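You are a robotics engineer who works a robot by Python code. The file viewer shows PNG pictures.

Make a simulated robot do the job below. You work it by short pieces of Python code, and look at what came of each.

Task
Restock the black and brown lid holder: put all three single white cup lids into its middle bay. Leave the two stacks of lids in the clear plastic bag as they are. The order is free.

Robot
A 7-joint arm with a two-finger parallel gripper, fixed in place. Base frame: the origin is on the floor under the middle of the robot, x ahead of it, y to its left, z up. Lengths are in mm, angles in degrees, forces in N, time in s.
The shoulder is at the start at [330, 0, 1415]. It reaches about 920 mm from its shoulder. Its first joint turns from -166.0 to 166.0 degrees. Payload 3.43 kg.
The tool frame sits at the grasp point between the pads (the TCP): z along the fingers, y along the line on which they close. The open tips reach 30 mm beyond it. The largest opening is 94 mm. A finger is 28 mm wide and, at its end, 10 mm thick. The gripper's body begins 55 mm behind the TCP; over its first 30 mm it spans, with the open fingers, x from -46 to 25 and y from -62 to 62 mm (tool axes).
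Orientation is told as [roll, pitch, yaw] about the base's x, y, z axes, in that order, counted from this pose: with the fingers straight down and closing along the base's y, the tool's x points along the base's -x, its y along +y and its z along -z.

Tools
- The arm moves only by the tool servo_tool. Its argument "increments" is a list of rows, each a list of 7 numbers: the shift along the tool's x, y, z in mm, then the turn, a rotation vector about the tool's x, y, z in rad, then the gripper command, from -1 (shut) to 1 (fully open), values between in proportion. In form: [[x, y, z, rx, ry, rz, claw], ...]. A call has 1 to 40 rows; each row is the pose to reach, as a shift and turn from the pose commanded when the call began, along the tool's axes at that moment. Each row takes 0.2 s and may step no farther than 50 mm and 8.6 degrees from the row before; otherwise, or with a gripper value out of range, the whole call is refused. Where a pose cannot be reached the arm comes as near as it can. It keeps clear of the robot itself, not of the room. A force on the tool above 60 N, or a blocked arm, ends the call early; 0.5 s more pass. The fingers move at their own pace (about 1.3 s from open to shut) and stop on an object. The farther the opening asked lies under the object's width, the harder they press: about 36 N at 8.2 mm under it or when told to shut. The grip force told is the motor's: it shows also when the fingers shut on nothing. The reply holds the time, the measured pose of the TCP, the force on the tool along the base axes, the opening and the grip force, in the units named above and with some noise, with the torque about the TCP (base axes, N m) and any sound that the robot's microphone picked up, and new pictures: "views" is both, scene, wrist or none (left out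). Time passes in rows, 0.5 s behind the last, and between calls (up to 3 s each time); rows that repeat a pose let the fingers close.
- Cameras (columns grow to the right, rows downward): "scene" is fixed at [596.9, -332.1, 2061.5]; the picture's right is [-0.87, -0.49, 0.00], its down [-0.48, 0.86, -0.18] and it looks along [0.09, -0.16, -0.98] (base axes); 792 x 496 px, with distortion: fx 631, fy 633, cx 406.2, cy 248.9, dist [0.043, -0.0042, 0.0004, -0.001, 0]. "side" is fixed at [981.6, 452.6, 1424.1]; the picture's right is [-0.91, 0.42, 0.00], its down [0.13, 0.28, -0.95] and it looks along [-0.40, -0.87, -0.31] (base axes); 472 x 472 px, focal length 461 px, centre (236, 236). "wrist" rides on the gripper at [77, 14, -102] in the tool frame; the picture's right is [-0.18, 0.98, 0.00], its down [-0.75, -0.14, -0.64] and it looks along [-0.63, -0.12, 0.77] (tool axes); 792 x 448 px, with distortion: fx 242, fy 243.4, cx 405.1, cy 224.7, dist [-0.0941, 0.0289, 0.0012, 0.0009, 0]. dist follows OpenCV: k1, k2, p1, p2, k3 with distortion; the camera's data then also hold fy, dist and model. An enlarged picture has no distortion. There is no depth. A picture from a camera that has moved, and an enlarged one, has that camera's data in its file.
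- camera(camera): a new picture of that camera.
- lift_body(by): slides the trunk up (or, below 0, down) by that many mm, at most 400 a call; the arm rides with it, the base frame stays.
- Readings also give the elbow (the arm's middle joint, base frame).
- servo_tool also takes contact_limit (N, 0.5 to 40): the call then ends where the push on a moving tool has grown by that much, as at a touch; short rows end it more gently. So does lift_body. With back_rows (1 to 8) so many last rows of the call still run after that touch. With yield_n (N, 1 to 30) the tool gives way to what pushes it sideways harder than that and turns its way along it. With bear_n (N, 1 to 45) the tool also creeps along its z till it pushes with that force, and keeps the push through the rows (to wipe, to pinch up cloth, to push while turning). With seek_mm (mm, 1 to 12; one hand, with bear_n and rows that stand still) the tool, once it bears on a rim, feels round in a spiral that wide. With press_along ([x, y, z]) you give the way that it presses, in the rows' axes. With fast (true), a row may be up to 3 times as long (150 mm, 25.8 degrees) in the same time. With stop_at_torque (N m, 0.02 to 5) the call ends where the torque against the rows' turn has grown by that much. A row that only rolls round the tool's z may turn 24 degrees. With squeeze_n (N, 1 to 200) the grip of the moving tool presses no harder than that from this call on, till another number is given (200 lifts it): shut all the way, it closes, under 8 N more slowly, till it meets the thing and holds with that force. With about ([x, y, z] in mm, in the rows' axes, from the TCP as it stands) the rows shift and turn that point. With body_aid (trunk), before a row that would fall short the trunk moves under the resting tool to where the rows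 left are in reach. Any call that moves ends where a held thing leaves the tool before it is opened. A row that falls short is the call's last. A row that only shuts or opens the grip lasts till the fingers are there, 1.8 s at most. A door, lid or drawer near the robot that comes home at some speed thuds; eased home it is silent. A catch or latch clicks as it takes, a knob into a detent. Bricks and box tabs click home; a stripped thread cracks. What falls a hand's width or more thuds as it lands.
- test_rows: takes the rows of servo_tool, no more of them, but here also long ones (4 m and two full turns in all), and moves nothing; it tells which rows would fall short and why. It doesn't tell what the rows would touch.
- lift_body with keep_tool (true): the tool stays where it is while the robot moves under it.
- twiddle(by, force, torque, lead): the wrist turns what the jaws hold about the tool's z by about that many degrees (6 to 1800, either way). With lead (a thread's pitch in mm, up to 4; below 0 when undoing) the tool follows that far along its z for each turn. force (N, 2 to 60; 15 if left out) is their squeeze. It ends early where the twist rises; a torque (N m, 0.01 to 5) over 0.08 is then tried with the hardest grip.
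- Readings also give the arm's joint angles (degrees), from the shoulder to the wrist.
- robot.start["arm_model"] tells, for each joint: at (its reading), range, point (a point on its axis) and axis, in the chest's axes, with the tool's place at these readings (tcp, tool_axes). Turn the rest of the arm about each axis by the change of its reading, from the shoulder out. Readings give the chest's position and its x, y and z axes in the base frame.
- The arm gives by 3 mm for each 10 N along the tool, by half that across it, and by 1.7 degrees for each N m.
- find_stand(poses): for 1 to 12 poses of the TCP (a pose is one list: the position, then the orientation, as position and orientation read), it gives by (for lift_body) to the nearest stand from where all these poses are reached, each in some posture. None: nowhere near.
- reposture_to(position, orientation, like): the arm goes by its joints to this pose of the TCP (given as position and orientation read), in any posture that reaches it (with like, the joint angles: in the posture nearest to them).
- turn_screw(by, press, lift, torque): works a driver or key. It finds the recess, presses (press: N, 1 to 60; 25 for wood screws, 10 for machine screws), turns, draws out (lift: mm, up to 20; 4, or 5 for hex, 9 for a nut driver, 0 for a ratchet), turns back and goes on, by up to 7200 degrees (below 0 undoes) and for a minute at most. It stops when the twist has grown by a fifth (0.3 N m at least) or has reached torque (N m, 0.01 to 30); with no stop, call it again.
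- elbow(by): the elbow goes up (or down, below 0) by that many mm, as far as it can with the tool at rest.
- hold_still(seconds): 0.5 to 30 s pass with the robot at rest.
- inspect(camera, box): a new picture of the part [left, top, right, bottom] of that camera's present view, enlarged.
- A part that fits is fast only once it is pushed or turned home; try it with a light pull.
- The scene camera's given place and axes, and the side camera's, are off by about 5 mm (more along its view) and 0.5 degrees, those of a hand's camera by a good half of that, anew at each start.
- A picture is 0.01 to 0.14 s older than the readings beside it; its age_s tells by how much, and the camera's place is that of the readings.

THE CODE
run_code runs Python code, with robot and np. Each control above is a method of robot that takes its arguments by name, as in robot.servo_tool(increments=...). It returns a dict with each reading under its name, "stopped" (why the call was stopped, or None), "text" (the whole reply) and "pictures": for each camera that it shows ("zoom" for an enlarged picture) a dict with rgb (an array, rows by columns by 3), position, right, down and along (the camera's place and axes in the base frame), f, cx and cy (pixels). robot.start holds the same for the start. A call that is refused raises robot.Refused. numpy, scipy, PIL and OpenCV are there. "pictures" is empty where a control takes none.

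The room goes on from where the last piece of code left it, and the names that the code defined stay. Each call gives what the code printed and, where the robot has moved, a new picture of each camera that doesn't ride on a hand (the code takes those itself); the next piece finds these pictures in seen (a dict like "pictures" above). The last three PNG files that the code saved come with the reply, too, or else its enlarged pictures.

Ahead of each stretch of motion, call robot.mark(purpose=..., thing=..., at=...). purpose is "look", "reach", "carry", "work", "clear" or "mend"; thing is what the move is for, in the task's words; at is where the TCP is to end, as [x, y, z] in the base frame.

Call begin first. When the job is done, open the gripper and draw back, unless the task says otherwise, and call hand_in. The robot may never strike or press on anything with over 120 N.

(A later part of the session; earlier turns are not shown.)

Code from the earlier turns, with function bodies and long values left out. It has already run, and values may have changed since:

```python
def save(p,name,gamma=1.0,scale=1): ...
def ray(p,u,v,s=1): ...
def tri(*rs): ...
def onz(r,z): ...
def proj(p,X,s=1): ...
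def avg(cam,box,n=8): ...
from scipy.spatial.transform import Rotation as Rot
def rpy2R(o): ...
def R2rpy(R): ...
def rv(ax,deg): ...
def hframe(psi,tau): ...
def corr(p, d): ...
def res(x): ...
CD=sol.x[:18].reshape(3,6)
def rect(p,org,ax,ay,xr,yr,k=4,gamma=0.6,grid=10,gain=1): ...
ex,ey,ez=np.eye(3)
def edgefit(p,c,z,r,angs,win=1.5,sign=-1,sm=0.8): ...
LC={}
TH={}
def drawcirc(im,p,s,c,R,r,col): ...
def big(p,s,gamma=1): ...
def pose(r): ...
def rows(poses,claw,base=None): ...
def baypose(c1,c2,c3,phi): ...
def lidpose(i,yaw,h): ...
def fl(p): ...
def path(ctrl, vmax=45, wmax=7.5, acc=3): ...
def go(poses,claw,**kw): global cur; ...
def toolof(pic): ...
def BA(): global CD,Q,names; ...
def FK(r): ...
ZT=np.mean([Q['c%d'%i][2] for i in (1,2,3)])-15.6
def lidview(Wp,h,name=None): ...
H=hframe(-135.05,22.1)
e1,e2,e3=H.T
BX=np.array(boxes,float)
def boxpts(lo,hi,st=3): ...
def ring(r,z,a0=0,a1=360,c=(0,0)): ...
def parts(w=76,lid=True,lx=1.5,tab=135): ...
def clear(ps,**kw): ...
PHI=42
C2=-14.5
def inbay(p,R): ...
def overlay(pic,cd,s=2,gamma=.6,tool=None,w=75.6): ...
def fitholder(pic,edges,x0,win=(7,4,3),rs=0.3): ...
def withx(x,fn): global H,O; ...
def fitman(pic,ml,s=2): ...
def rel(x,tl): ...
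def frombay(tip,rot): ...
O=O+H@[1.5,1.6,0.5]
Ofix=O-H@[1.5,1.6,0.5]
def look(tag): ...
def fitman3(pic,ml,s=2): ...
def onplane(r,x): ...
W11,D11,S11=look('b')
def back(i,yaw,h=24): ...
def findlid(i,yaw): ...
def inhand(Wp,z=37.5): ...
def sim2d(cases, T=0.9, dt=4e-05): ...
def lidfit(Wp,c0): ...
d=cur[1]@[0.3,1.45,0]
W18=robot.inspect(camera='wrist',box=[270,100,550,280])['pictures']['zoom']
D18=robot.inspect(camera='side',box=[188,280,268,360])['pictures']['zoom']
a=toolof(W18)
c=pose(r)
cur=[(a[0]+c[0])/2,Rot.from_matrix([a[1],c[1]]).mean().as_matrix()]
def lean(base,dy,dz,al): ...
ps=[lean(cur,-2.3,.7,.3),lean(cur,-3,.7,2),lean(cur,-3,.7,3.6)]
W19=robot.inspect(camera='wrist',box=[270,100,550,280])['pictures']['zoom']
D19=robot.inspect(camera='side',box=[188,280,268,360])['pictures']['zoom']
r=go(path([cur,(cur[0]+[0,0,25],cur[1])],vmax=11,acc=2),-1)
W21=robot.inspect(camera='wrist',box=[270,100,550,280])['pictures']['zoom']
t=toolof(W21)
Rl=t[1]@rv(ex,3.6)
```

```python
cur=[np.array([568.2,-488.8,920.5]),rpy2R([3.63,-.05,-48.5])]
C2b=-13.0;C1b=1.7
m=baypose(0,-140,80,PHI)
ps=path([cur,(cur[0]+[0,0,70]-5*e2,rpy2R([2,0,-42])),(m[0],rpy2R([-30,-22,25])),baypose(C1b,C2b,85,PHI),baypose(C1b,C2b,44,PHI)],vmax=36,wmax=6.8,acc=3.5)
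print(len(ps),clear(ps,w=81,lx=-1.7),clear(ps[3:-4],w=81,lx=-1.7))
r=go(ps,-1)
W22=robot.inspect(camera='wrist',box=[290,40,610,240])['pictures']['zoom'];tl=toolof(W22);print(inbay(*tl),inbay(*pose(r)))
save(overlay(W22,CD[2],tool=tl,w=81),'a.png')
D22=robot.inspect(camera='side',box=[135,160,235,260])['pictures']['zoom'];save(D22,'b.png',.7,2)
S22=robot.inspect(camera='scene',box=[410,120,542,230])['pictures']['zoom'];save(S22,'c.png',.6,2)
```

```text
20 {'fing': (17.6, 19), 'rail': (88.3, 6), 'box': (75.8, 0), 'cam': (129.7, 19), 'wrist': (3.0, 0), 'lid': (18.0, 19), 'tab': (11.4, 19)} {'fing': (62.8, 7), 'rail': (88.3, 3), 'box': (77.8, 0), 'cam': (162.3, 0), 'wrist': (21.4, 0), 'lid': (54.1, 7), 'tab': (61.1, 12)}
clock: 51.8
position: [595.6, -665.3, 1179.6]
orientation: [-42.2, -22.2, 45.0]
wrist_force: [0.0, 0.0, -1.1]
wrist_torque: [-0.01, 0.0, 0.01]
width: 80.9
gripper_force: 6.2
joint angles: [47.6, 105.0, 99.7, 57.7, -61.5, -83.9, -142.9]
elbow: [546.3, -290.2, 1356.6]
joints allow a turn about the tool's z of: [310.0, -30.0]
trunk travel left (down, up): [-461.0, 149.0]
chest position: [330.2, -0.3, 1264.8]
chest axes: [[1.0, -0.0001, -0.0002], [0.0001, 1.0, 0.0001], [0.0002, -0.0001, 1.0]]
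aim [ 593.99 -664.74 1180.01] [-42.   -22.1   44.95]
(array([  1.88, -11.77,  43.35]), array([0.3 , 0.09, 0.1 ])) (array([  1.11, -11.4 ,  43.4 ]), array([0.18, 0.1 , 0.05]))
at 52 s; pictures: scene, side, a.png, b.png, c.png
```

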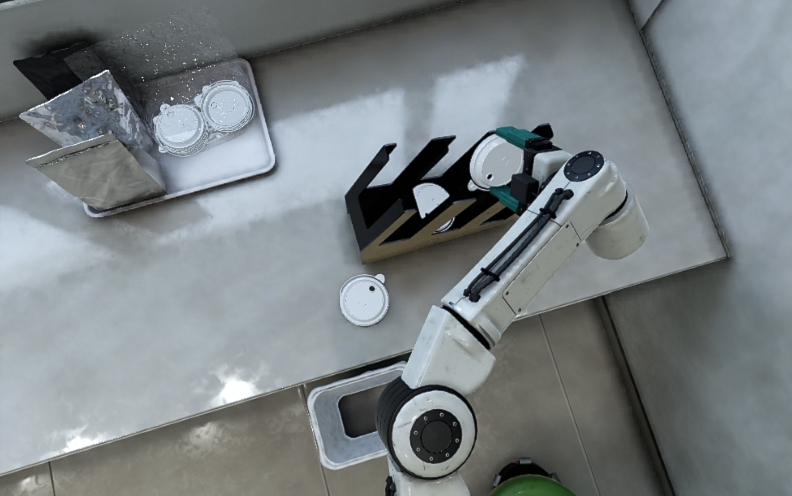

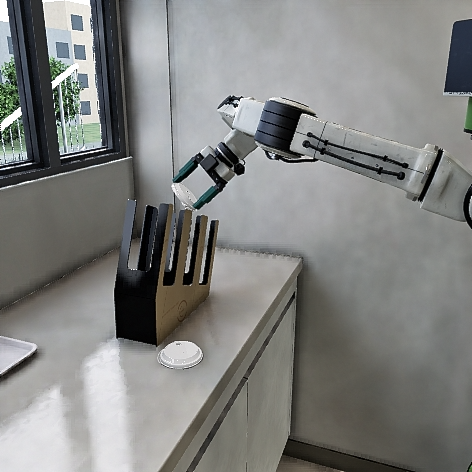

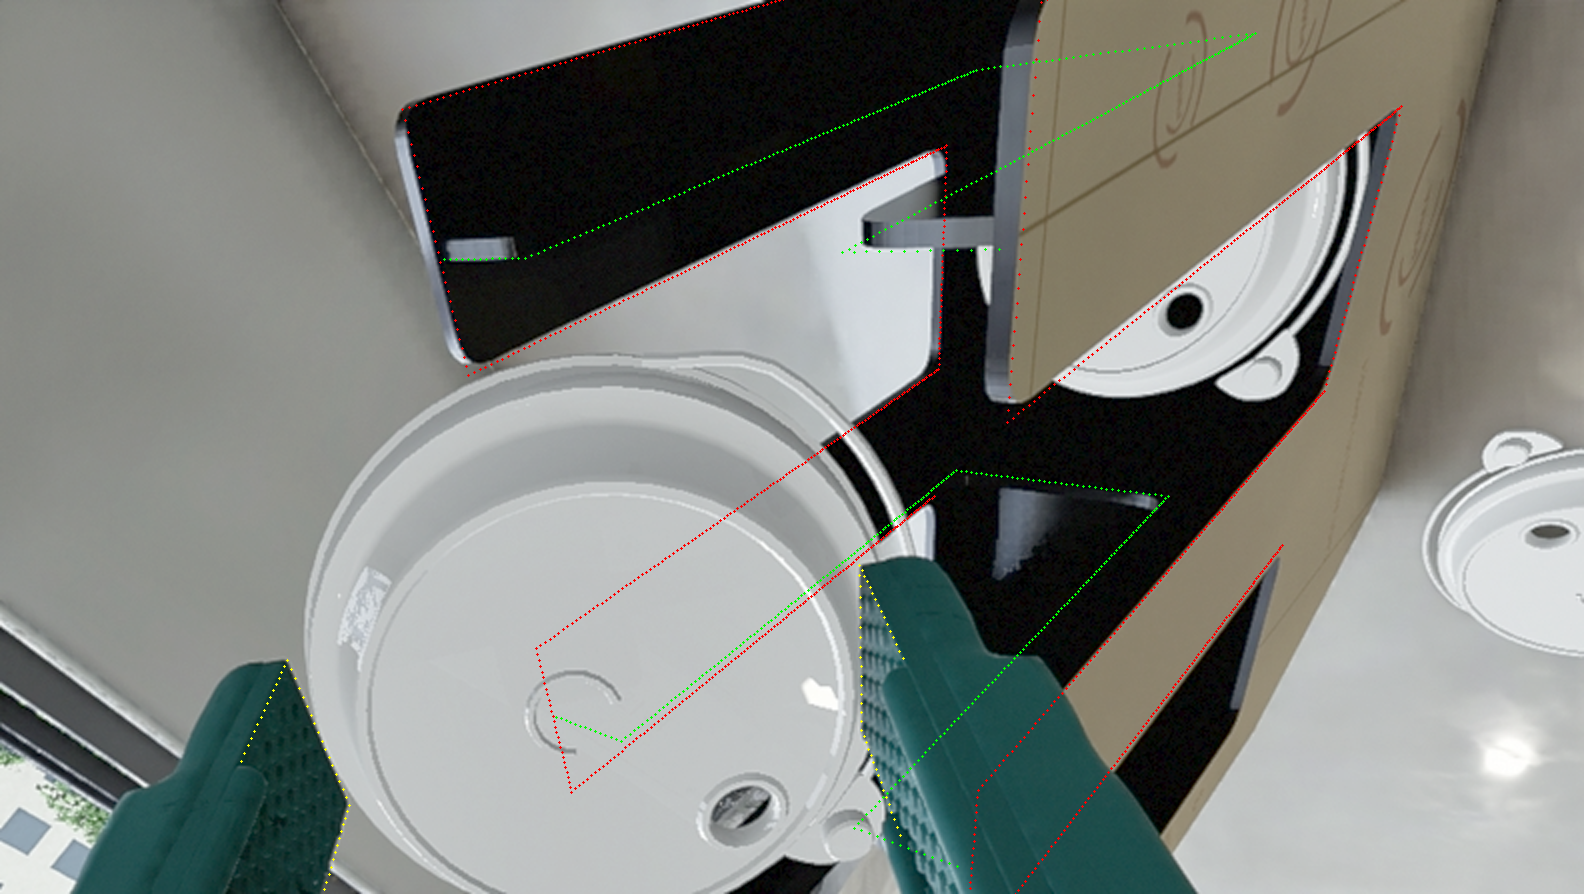

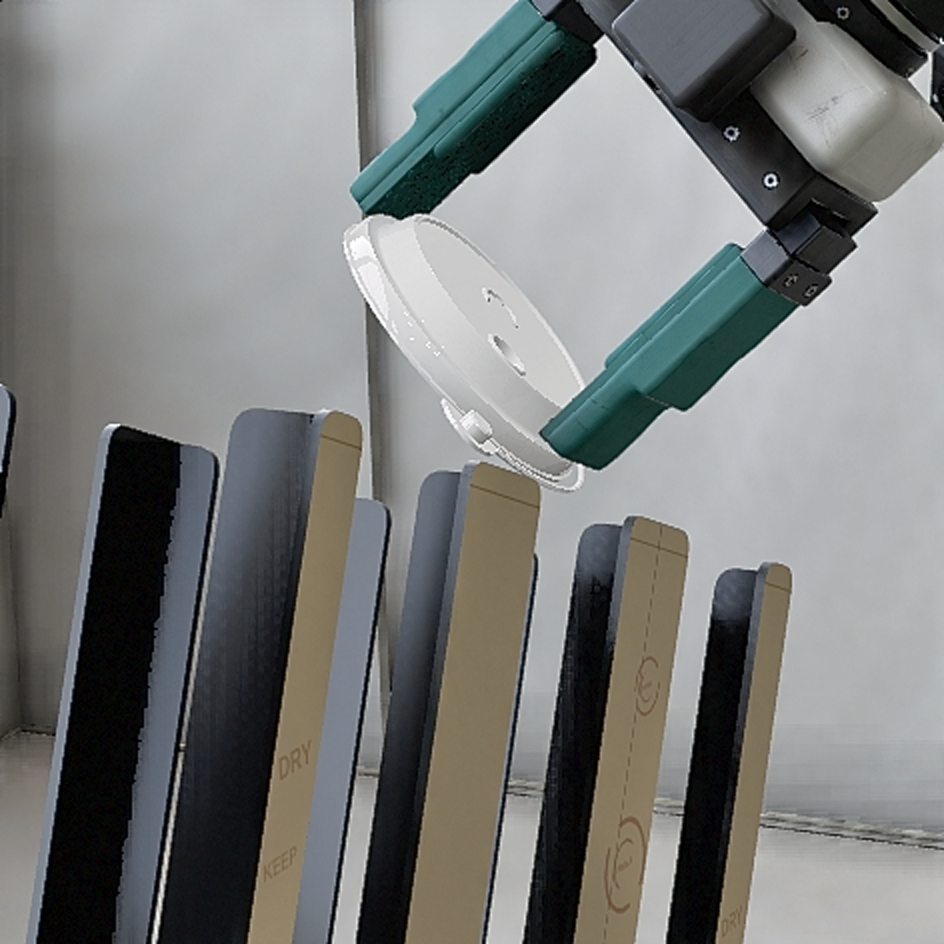

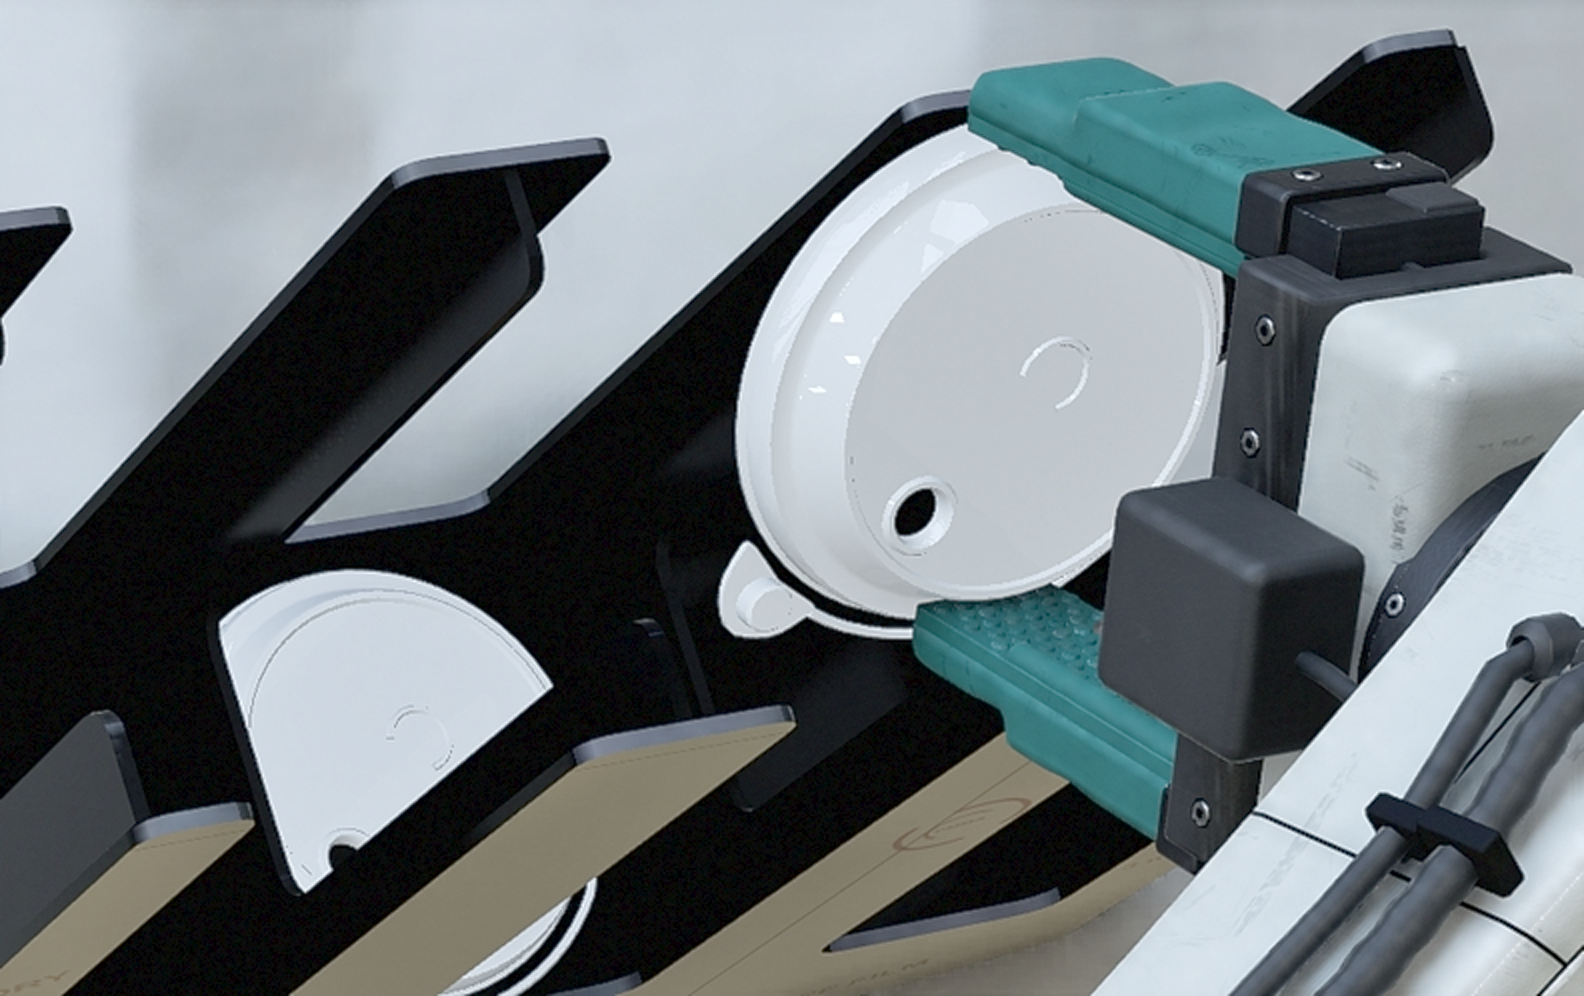

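```python
Sc_,Dc_=corr(S22,CD[0]),corr(D22,CD[1])
for n,a,b in (('hole',(919,516),(509,354)),('c',(1055,374),(500,308)),('screw',(1201,814),(771,181))):
    X,e=tri(ray(Sc_,*a,2),ray(Dc_,*b,2));print(n,(X-Ofix)@H,e)
est=(X-Ofix)@H-[-23.95,-109.66,81.11]+[-0.7,-17.5,37.6];print(est)
now=np.array([1.2,-12.0,43.3])
if np.abs(est-now).max()<1.6:
    cur=frombay((now*2+est)/3,[.2,.08,.05])
    ps=path([cur,baypose(C1b+.3,C2b,20,PHI),baypose(C1b+.3,C2b,-147.8,PHI)],vmax=5.1,acc=1.5);print(len(ps))
    r=go(ps,-1,contact_limit=3)
    W23,D23,S23=look('a');print(inbay(*pose(r)))
```

```text
hole [-18.3  -33.34  34.79] [0.05700538127036216, 0.05700538127019781]
c [  5.27 -17.59  50.33] [0.2847935169050461, 0.28479351690514965]
screw [ -21.94 -103.87   86.45] [0.2605761770486947, 0.2605761770488342]
[  1.31 -11.71  42.94]
39
clock: 60.0
position: [643.5, -611.5, 1004.7]
orientation: [-42.1, -22.3, 45.4]
wrist_force: [0.5, 0.0, 0.0]
wrist_torque: [0.01, 0.04, -0.01]
width: 80.9
gripper_force: 6.7
joint angles: [39.5, 92.8, 107.9, 68.0, -51.2, -75.0, -156.0]
elbow: [594.1, -262.3, 1274.9]
joints allow a turn about the tool's z of: [330.0, -80.0]
trunk travel left (down, up): [-461.0, 149.0]
chest position: [330.3, 0.4, 1266.5]
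chest axes: [[1.0, 0.0, -0.0002], [0.0, 1.0, 0.0001], [0.0002, -0.0001, 1.0]]
aim [ 644.86 -613.96 1002.19] [-42.   -22.1   44.95]
(array([   2.42,  -14.28, -147.62]), array([0.04, 0.14, 0.36]))
(array([   0.12,  -15.73, -145.79]), array([-0.07,  0.2 ,  0.42]))
at 60 s; pictures: scene, side, aw.png, ad.png, as.png
```

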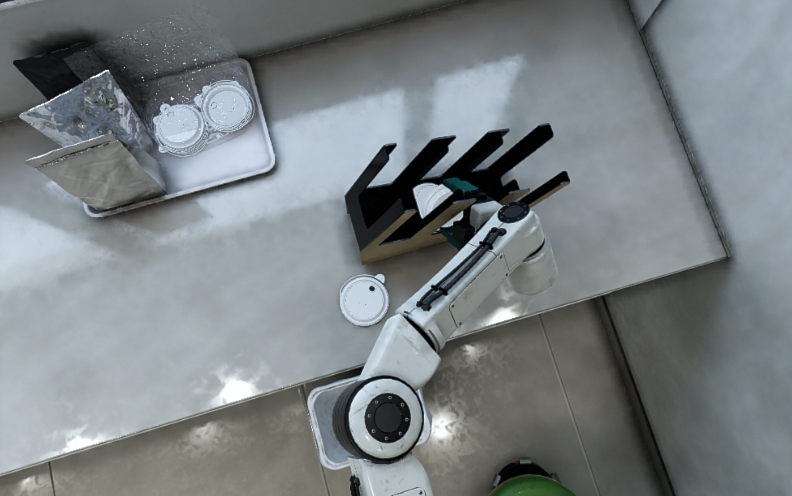

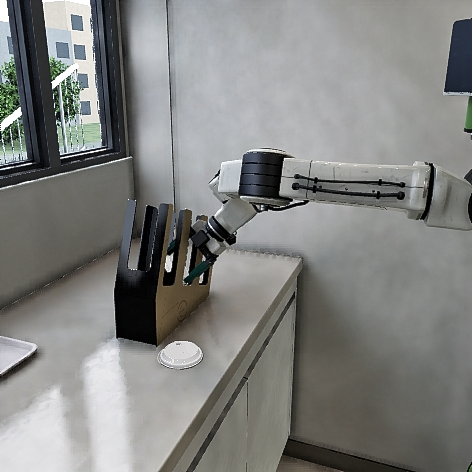

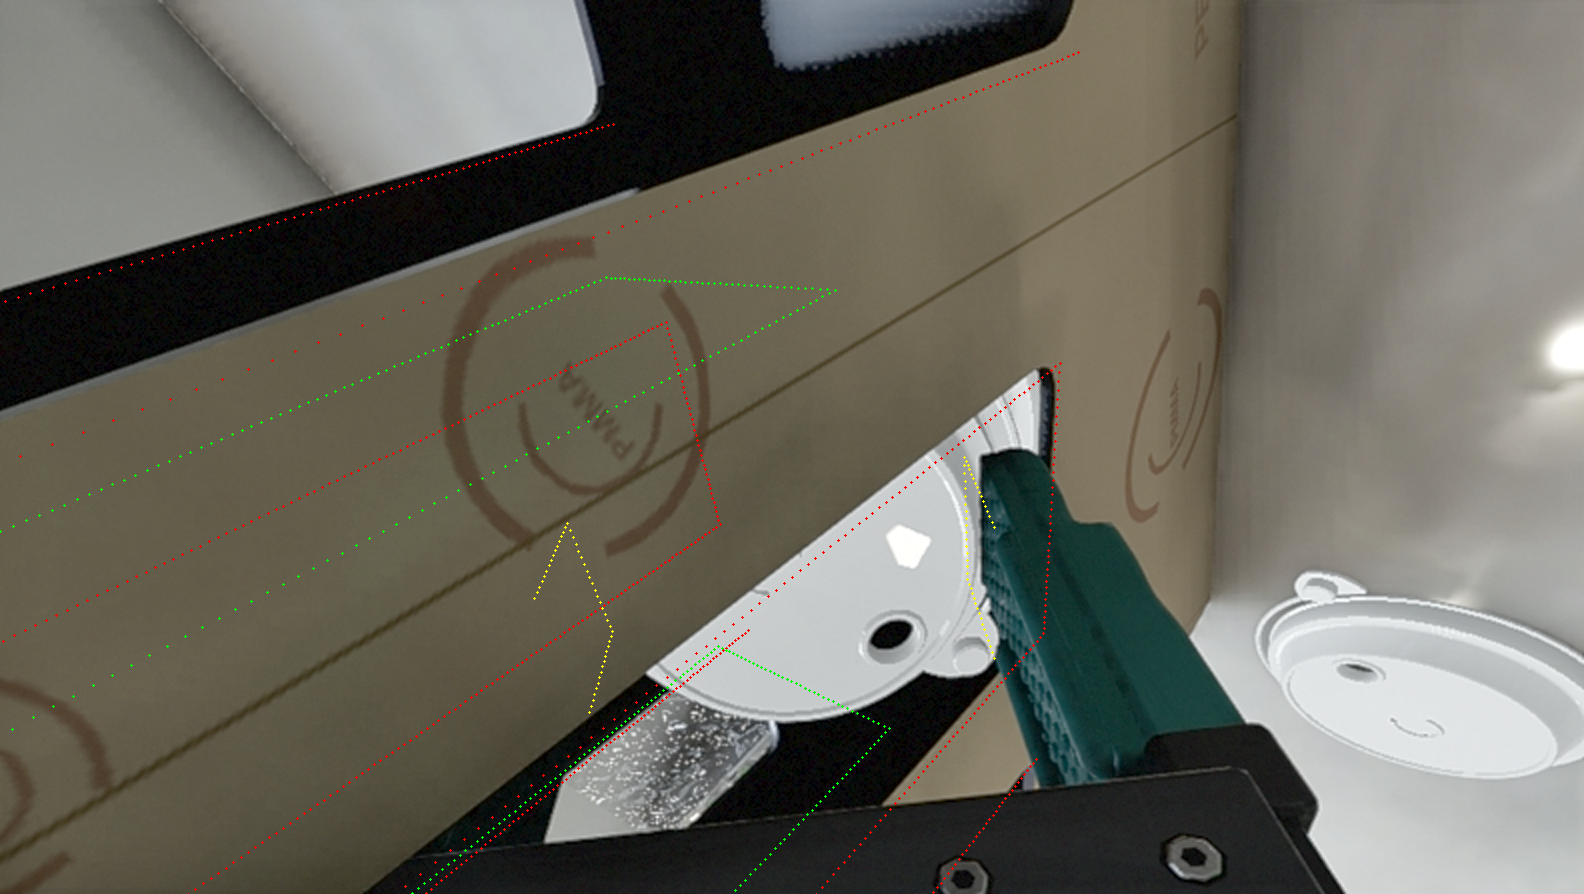

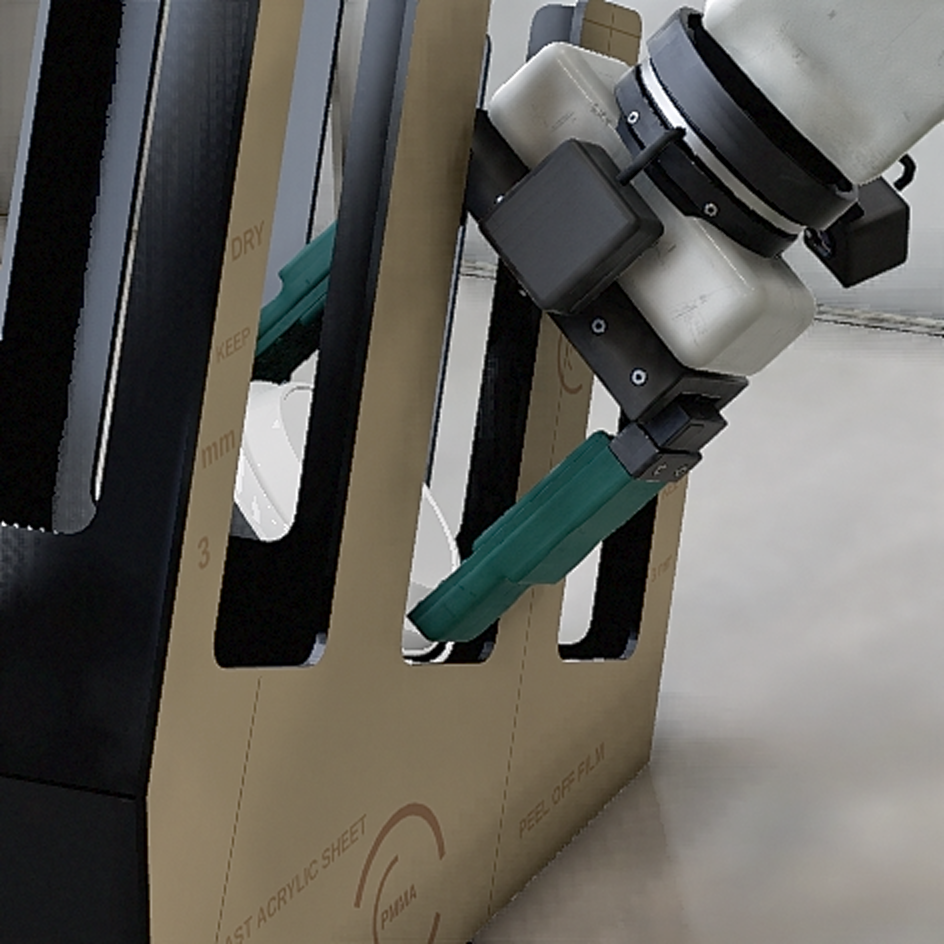

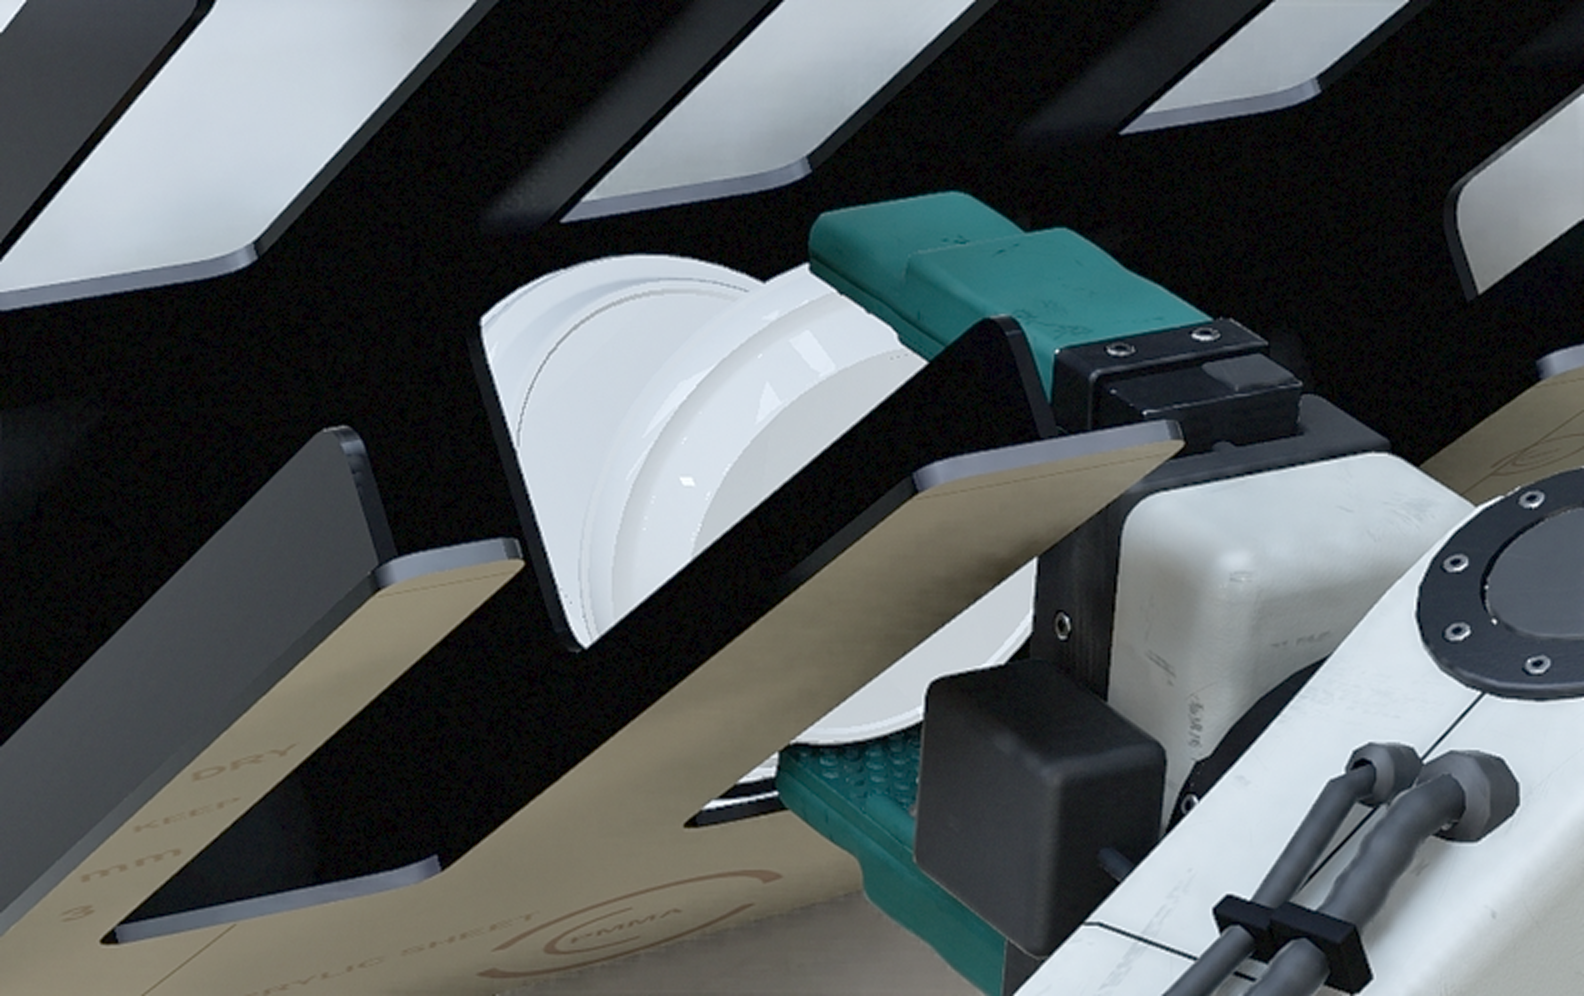

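```python
def screw(Sp,Dp,a,b): return (tri(ray(corr(Sp,CD[0]),*a,2),ray(corr(Dp,CD[1]),*b,2))[0]-Ofix)@H-[-23.95,-109.66,81.11]+[-0.7,-17.5,37.6]
s1=screw(S11,D11,(1034,622),(628,378));s2=screw(S23,D23,(1062,625),(639,377));print(s1,s2)
g=(cur[0]+H@[0,2.0,-.5],cur[1])
r=go([g],-1,contact_limit=3)
if not r['stopped']:
    robot.mark(purpose='clear',thing='second single white cup lid',at=fl(cur[0]))
    r=go([tuple(cur)],0.92)
W24,D24,S24=look('b')
```

```text
[  31.07   22.13 -147.61] [  35.25   20.68 -146.97]
clock: 60.8
position: [644.1, -614.7, 1002.4]
orientation: [-42.1, -22.3, 45.4]
wrist_force: [0.1, -0.2, 0.3]
wrist_torque: [0.02, 0.0, 0.02]
width: 80.9
gripper_force: 6.2
joint angles: [39.8, 92.6, 107.8, 67.3, -51.1, -74.8, -155.6]
elbow: [590.3, -267.5, 1270.4]
joints allow a turn about the tool's z of: [330.0, -80.0]
trunk travel left (down, up): [-461.0, 149.0]
chest position: [330.2, 0.4, 1266.5]
chest axes: [[1.0, 0.0, -0.0002], [0.0, 1.0, 0.0001], [0.0002, -0.0001, 1.0]]
aim [ 646.41 -615.24 1001.73] [-42.   -22.1   44.95]
clock: 61.5
position: [644.1, -613.8, 1002.9]
orientation: [-41.5, -22.3, 45.1]
wrist_force: [0.6, -0.2, 0.0]
mean force: [-0.2, 0.07, -0.08]
wrist_torque: [0.02, 0.0, -0.01]
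width: 90.2
gripper_force: 0.1
joint angles: [39.8, 92.6, 107.6, 66.8, -51.6, -74.8, -154.8]
elbow: [594.1, -265.4, 1269.7]
joints allow a turn about the tool's z of: [330.0, -80.0]
trunk travel left (down, up): [-461.0, 149.0]
chest position: [330.2, 0.4, 1266.5]
chest axes: [[1.0, 0.0, -0.0002], [0.0, 1.0, 0.0001], [0.0002, -0.0001, 1.0]]
aim [ 646.41 -615.24 1001.73] [-42.   -22.1   44.95]
(array([   3.3 ,  -13.46, -148.05]), array([-0.41,  0.18,  0.24]))
at 62 s; pictures: scene, side, bw.png, bd.png, bs.png
```

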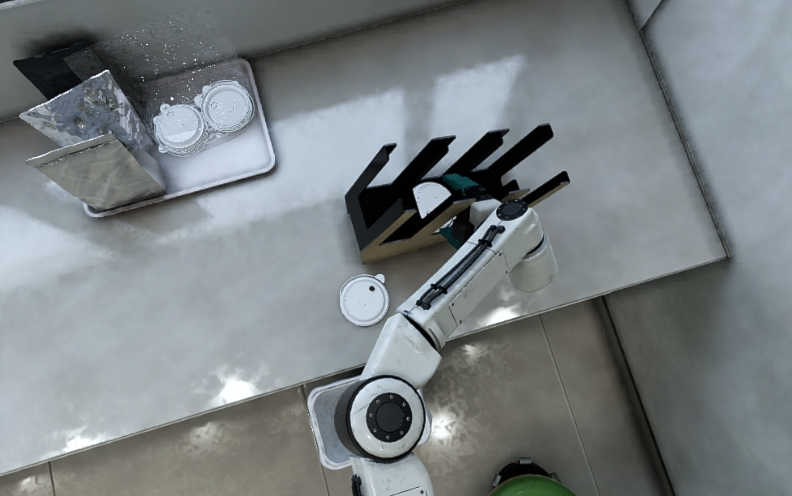

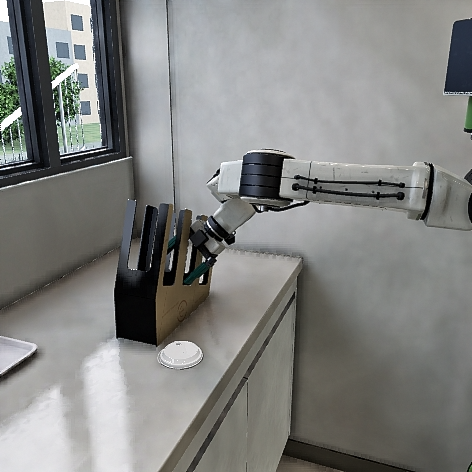

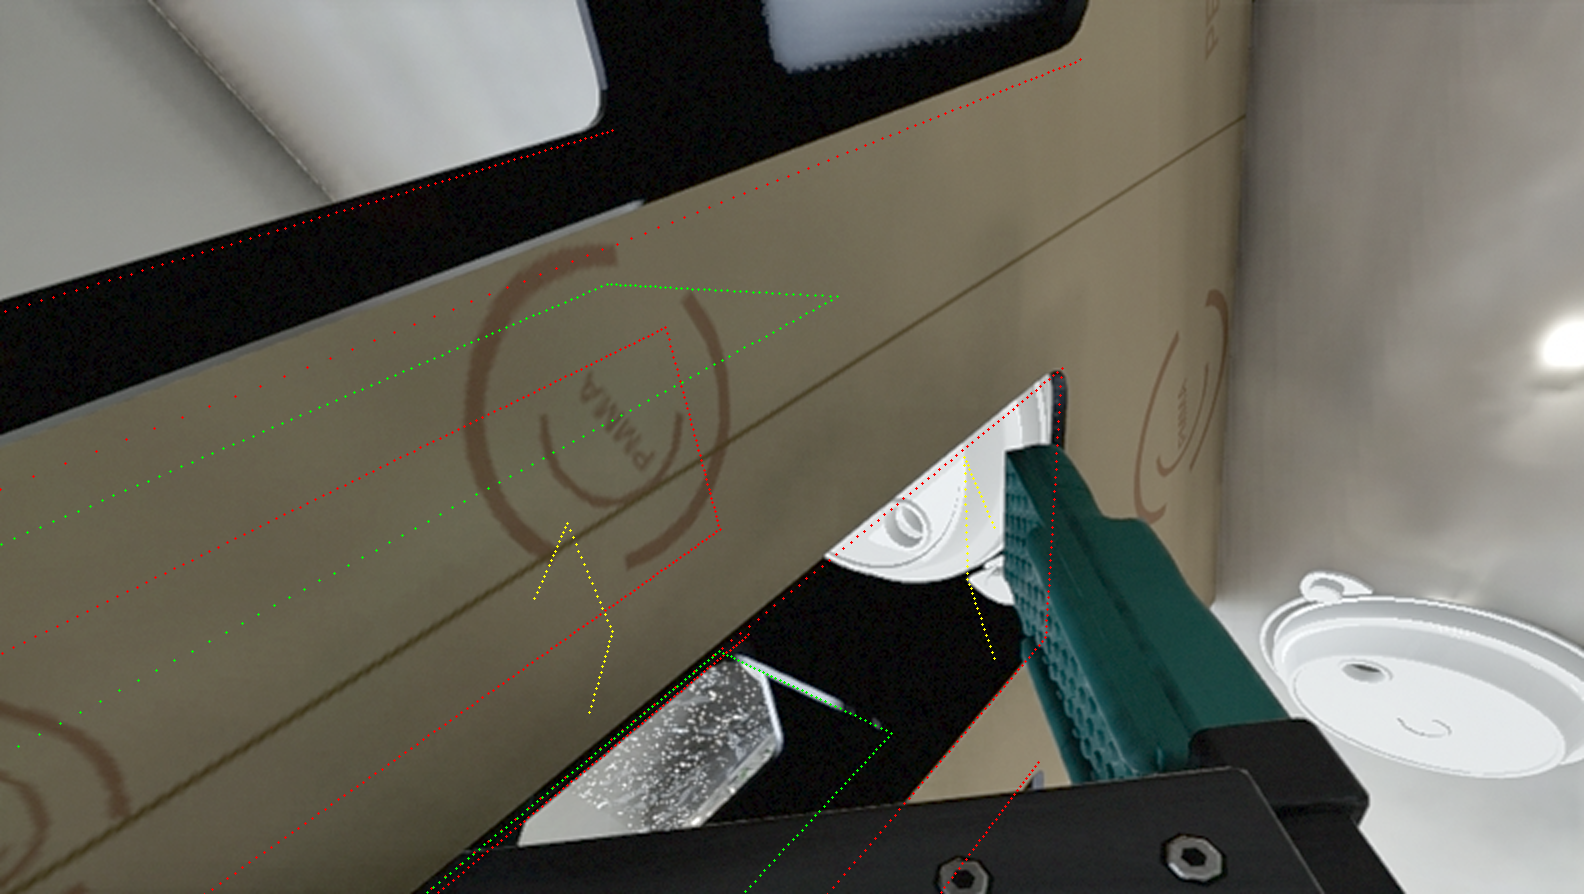

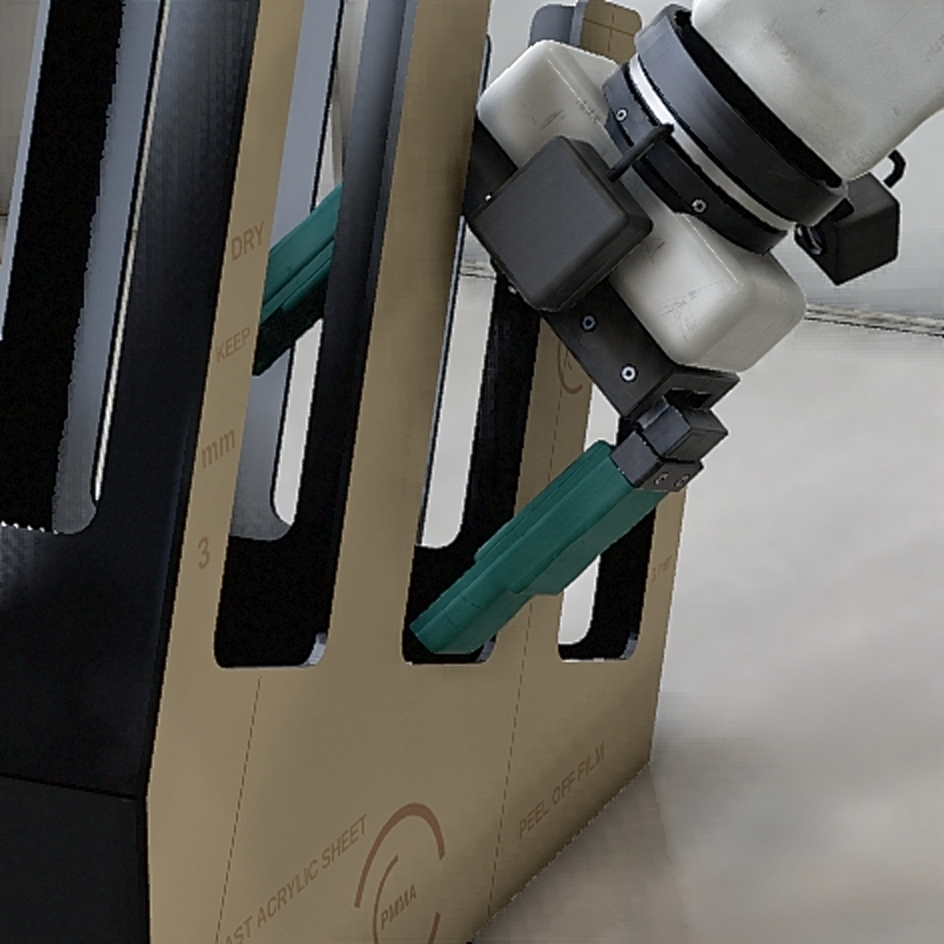

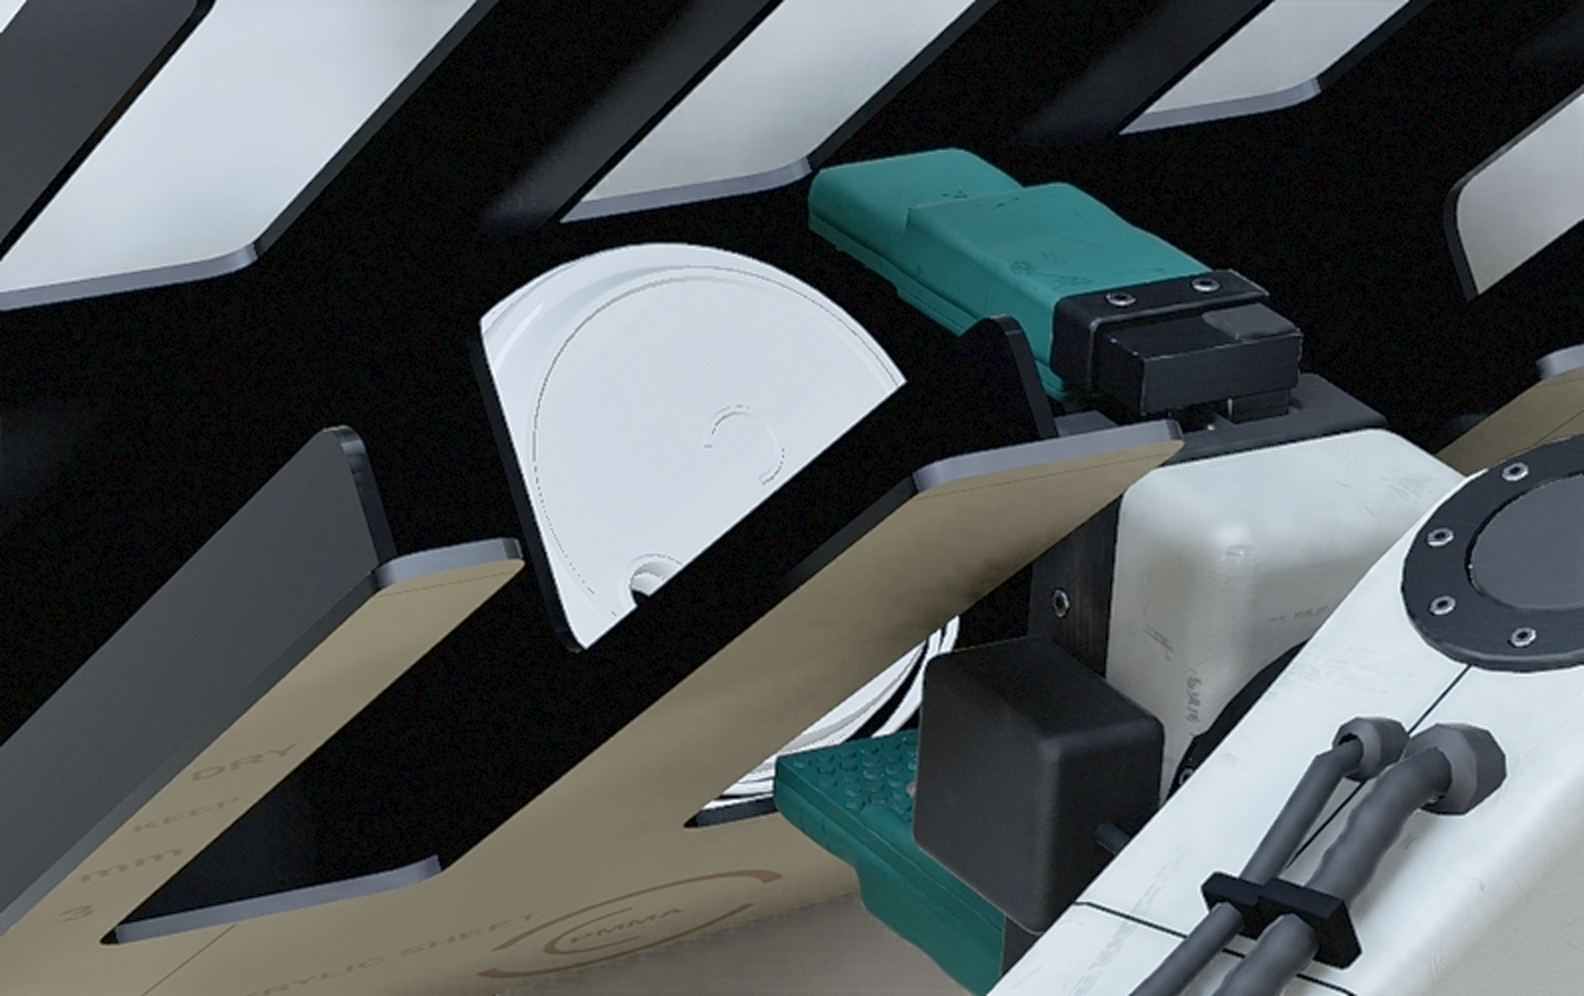

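```python
def armclear(ps):
    Sh=np.array([330,0,1265.]);out=[]
    for p,R in ps:
        w=p-205*R[:,2];d=w-Sh;Ld=np.linalg.norm(d);d/=Ld;a=(372.8**2-331.7**2+Ld**2)/2/Ld;h=np.sqrt(max(0,372.8**2-a*a))
        l=np.cross(ez,d);l/=np.linalg.norm(l);u=np.cross(d,l);m=[]
        for sw in (0,.25,.5):
            E=Sh+a*d+h*(np.cos(sw)*l+np.sin(sw)*u);f=(w-E)/331.7;ax=np.cross(f,R[:,2]);ax/=np.linalg.norm(ax);ax*=np.sign(ax@l);M=np.stack([f,ax,np.cross(f,ax)],1)
            X=np.vstack([boxpts((-200,40,-42),(42,112,42),6),boxpts((-42,-50,-42),(42,40,42),6)])@M.T+w
            Y=(X-O)@H;q=np.maximum(BX[None,:,0]-Y[:,None],Y[:,None]-BX[None,:,1]);m.append((np.linalg.norm(np.maximum(q,0),axis=2)+np.minimum(q.max(2),0)).min())
        out.append(round(min(m)))
    return out
Y2=TH[2]+135
def grasp2(h):
    R=rpy2R([0,0,Y2]);tip=np.r_[LC[2],ZT+6+h]+3*R[:,1];R=R@rv(ex,3.6);return tip-30*R[:,2],R
print(inbay(*pose(r)))
cur=frombay([2.6,-13.7,-147.9],[-.2,.18,.28])
hp=grasp2(13);a=baypose(0,C2-100,-65,PHI)
ps=path([cur,baypose(1.5,C2-40,-108,PHI),a,(np.r_[LC[2]-45*e2[:2],ZT+175],rpy2R(0.8*R2rpy(hp[1])+0.2*R2rpy(a[1]))),grasp2(50),hp],vmax=35,wmax=7.5,acc=2.5)
print(len(ps),clear(ps+[grasp2(0)],w=94,lid=False),clear(ps[4:],w=94,lid=False),armclear(ps+[grasp2(0)]))
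t=robot.test_rows(increments=rows(ps,1))['text'];print(t)
if t.startswith('every') and min(armclear(ps))>15:
    robot.mark(purpose='reach',thing='third single white cup lid',at=fl(grasp2(0)[0]))
    r=go(ps,[0.92]*4+[1]*(len(ps)-4))
    W25,W25c,tl=findlid(2,Y2)
```

```text
(array([   2.01,  -13.87, -147.18]), array([-0.56,  0.2 ,  0.14]))
16 {'fing': (10.5, 0), 'rail': (2.2, 0), 'box': (12.1, 0), 'cam': (45.4, 0), 'wrist': (-1.5, 15)} {'fing': (12.5, 11), 'rail': (28.2, 11), 'box': (70.3, 11), 'cam': (84.0, 11), 'wrist': (-1.5, 11)} [57, 79, 113, 148, 150, 140, 121, 95, 75, 83, 103, 108, 91, 73, 65, 62, 59]
every row is in reach
clock: 65.1
position: [722.1, -406.5, 908.2]
orientation: [-3.6, 0.2, 39.5]
wrist_force: [0.7, 0.1, 0.5]
wrist_torque: [-0.02, -0.01, 0.02]
width: 93.8
gripper_force: 0.0
joint angles: [6.8, 82.0, 103.7, 72.3, -84.6, -71.4, -120.7]
elbow: [689.6, -80.5, 1205.5]
joints allow a turn about the tool's z of: [290.0, -50.0]
trunk travel left (down, up): [-461.0, 149.0]
chest position: [330.9, 0.5, 1263.5]
chest axes: [[1.0, 0.0, -0.0002], [0.0, 1.0, 0.0], [0.0002, 0.0, 1.0]]
aim [ 719.45 -403.45  908.21] [-3.6   0.   39.66]
tcp [ 721.57 -408.22  907.78] [-3.57  0.15 39.55]
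at 65 s; pictures: scene, side, a.png
```

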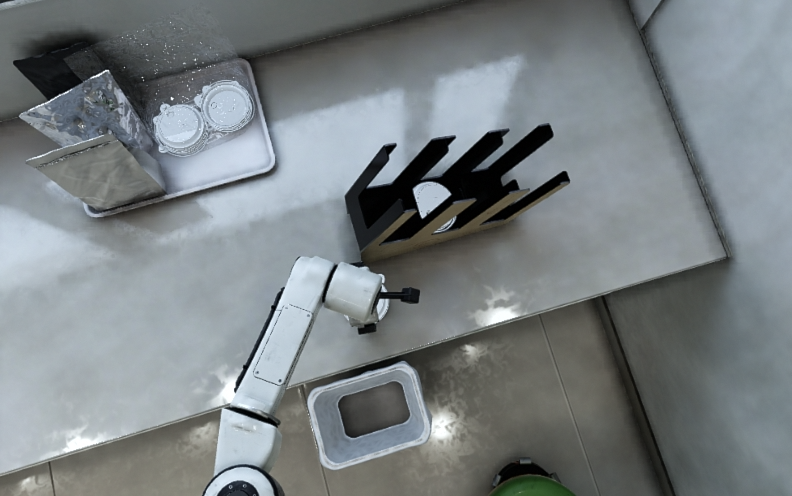

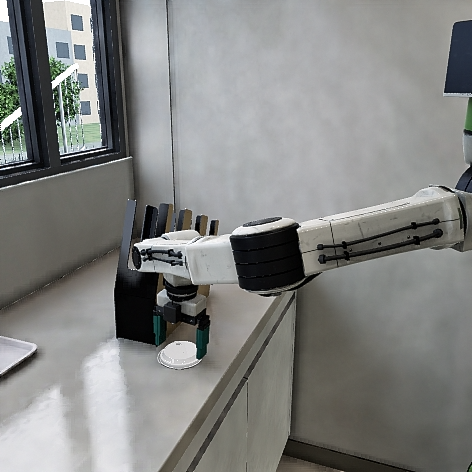

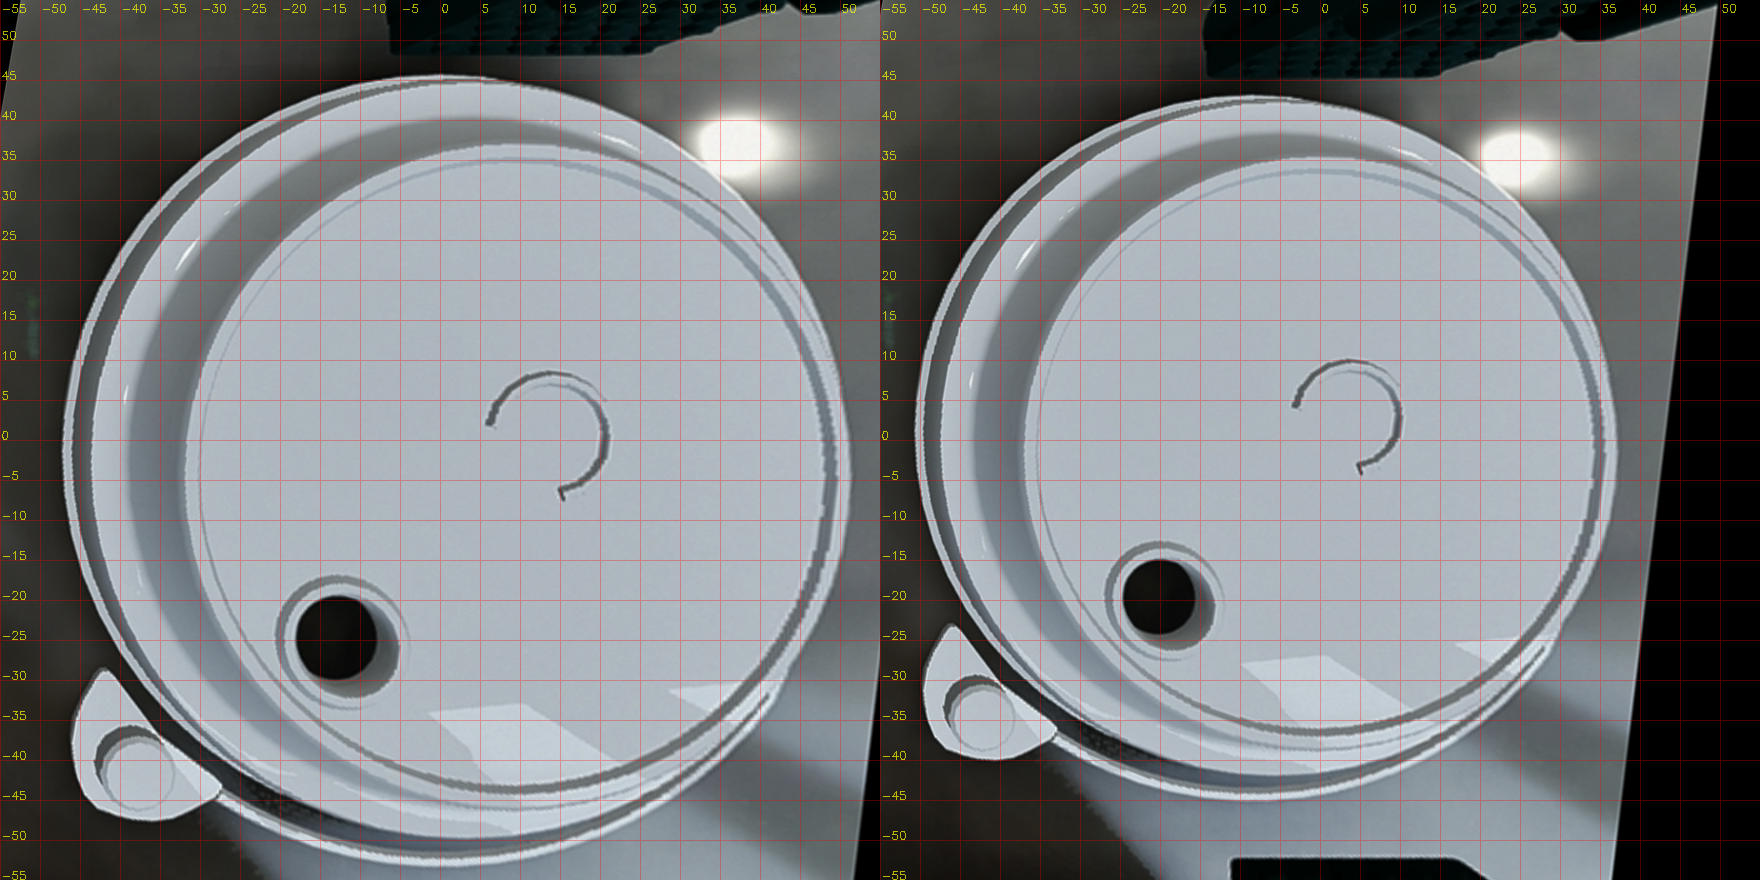

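```python
d=rv(ez,Y2)@[0,3.6,0]
r=go(path([cur,(cur[0]+d+[0,0,-4],cur[1]),(cur[0]+d+[0,0,-7],cur[1]),(cur[0]+d+[0,0,-13],cur[1])],vmax=4,acc=1.5),1,contact_limit=3)
W26=robot.inspect(camera='wrist',box=[270,100,550,280])['pictures']['zoom'];print(toolof(W26)[0])
save(np.concatenate([lidview(W26,.5),lidview(W26,7.3)],1),'a.png')
D26=robot.inspect(camera='side',box=[140,305,220,385])['pictures']['zoom'];save(D26,'d.png',1.3,2)
```

```text
clock: 66.5
position: [717.5, -402.1, 895.5]
orientation: [-3.6, 0.2, 39.5]
wrist_force: [0.1, 0.0, -0.5]
wrist_torque: [0.01, 0.02, 0.01]
width: 93.8
gripper_force: 0.0
joint angles: [6.3, 80.9, 104.2, 73.0, -83.5, -70.7, -121.2]
elbow: [689.8, -76.5, 1198.3]
joints allow a turn about the tool's z of: [290.0, -50.0]
trunk travel left (down, up): [-461.0, 149.0]
chest position: [330.9, 0.4, 1263.4]
chest axes: [[1.0, 0.0, -0.0002], [0.0, 1.0, 0.0001], [0.0002, -0.0001, 1.0]]
aim [ 717.15 -400.68  895.21] [-3.6   0.   39.66]
[ 717.85 -402.29  894.55]
at 67 s; pictures: scene, side, a.png, d.png
```

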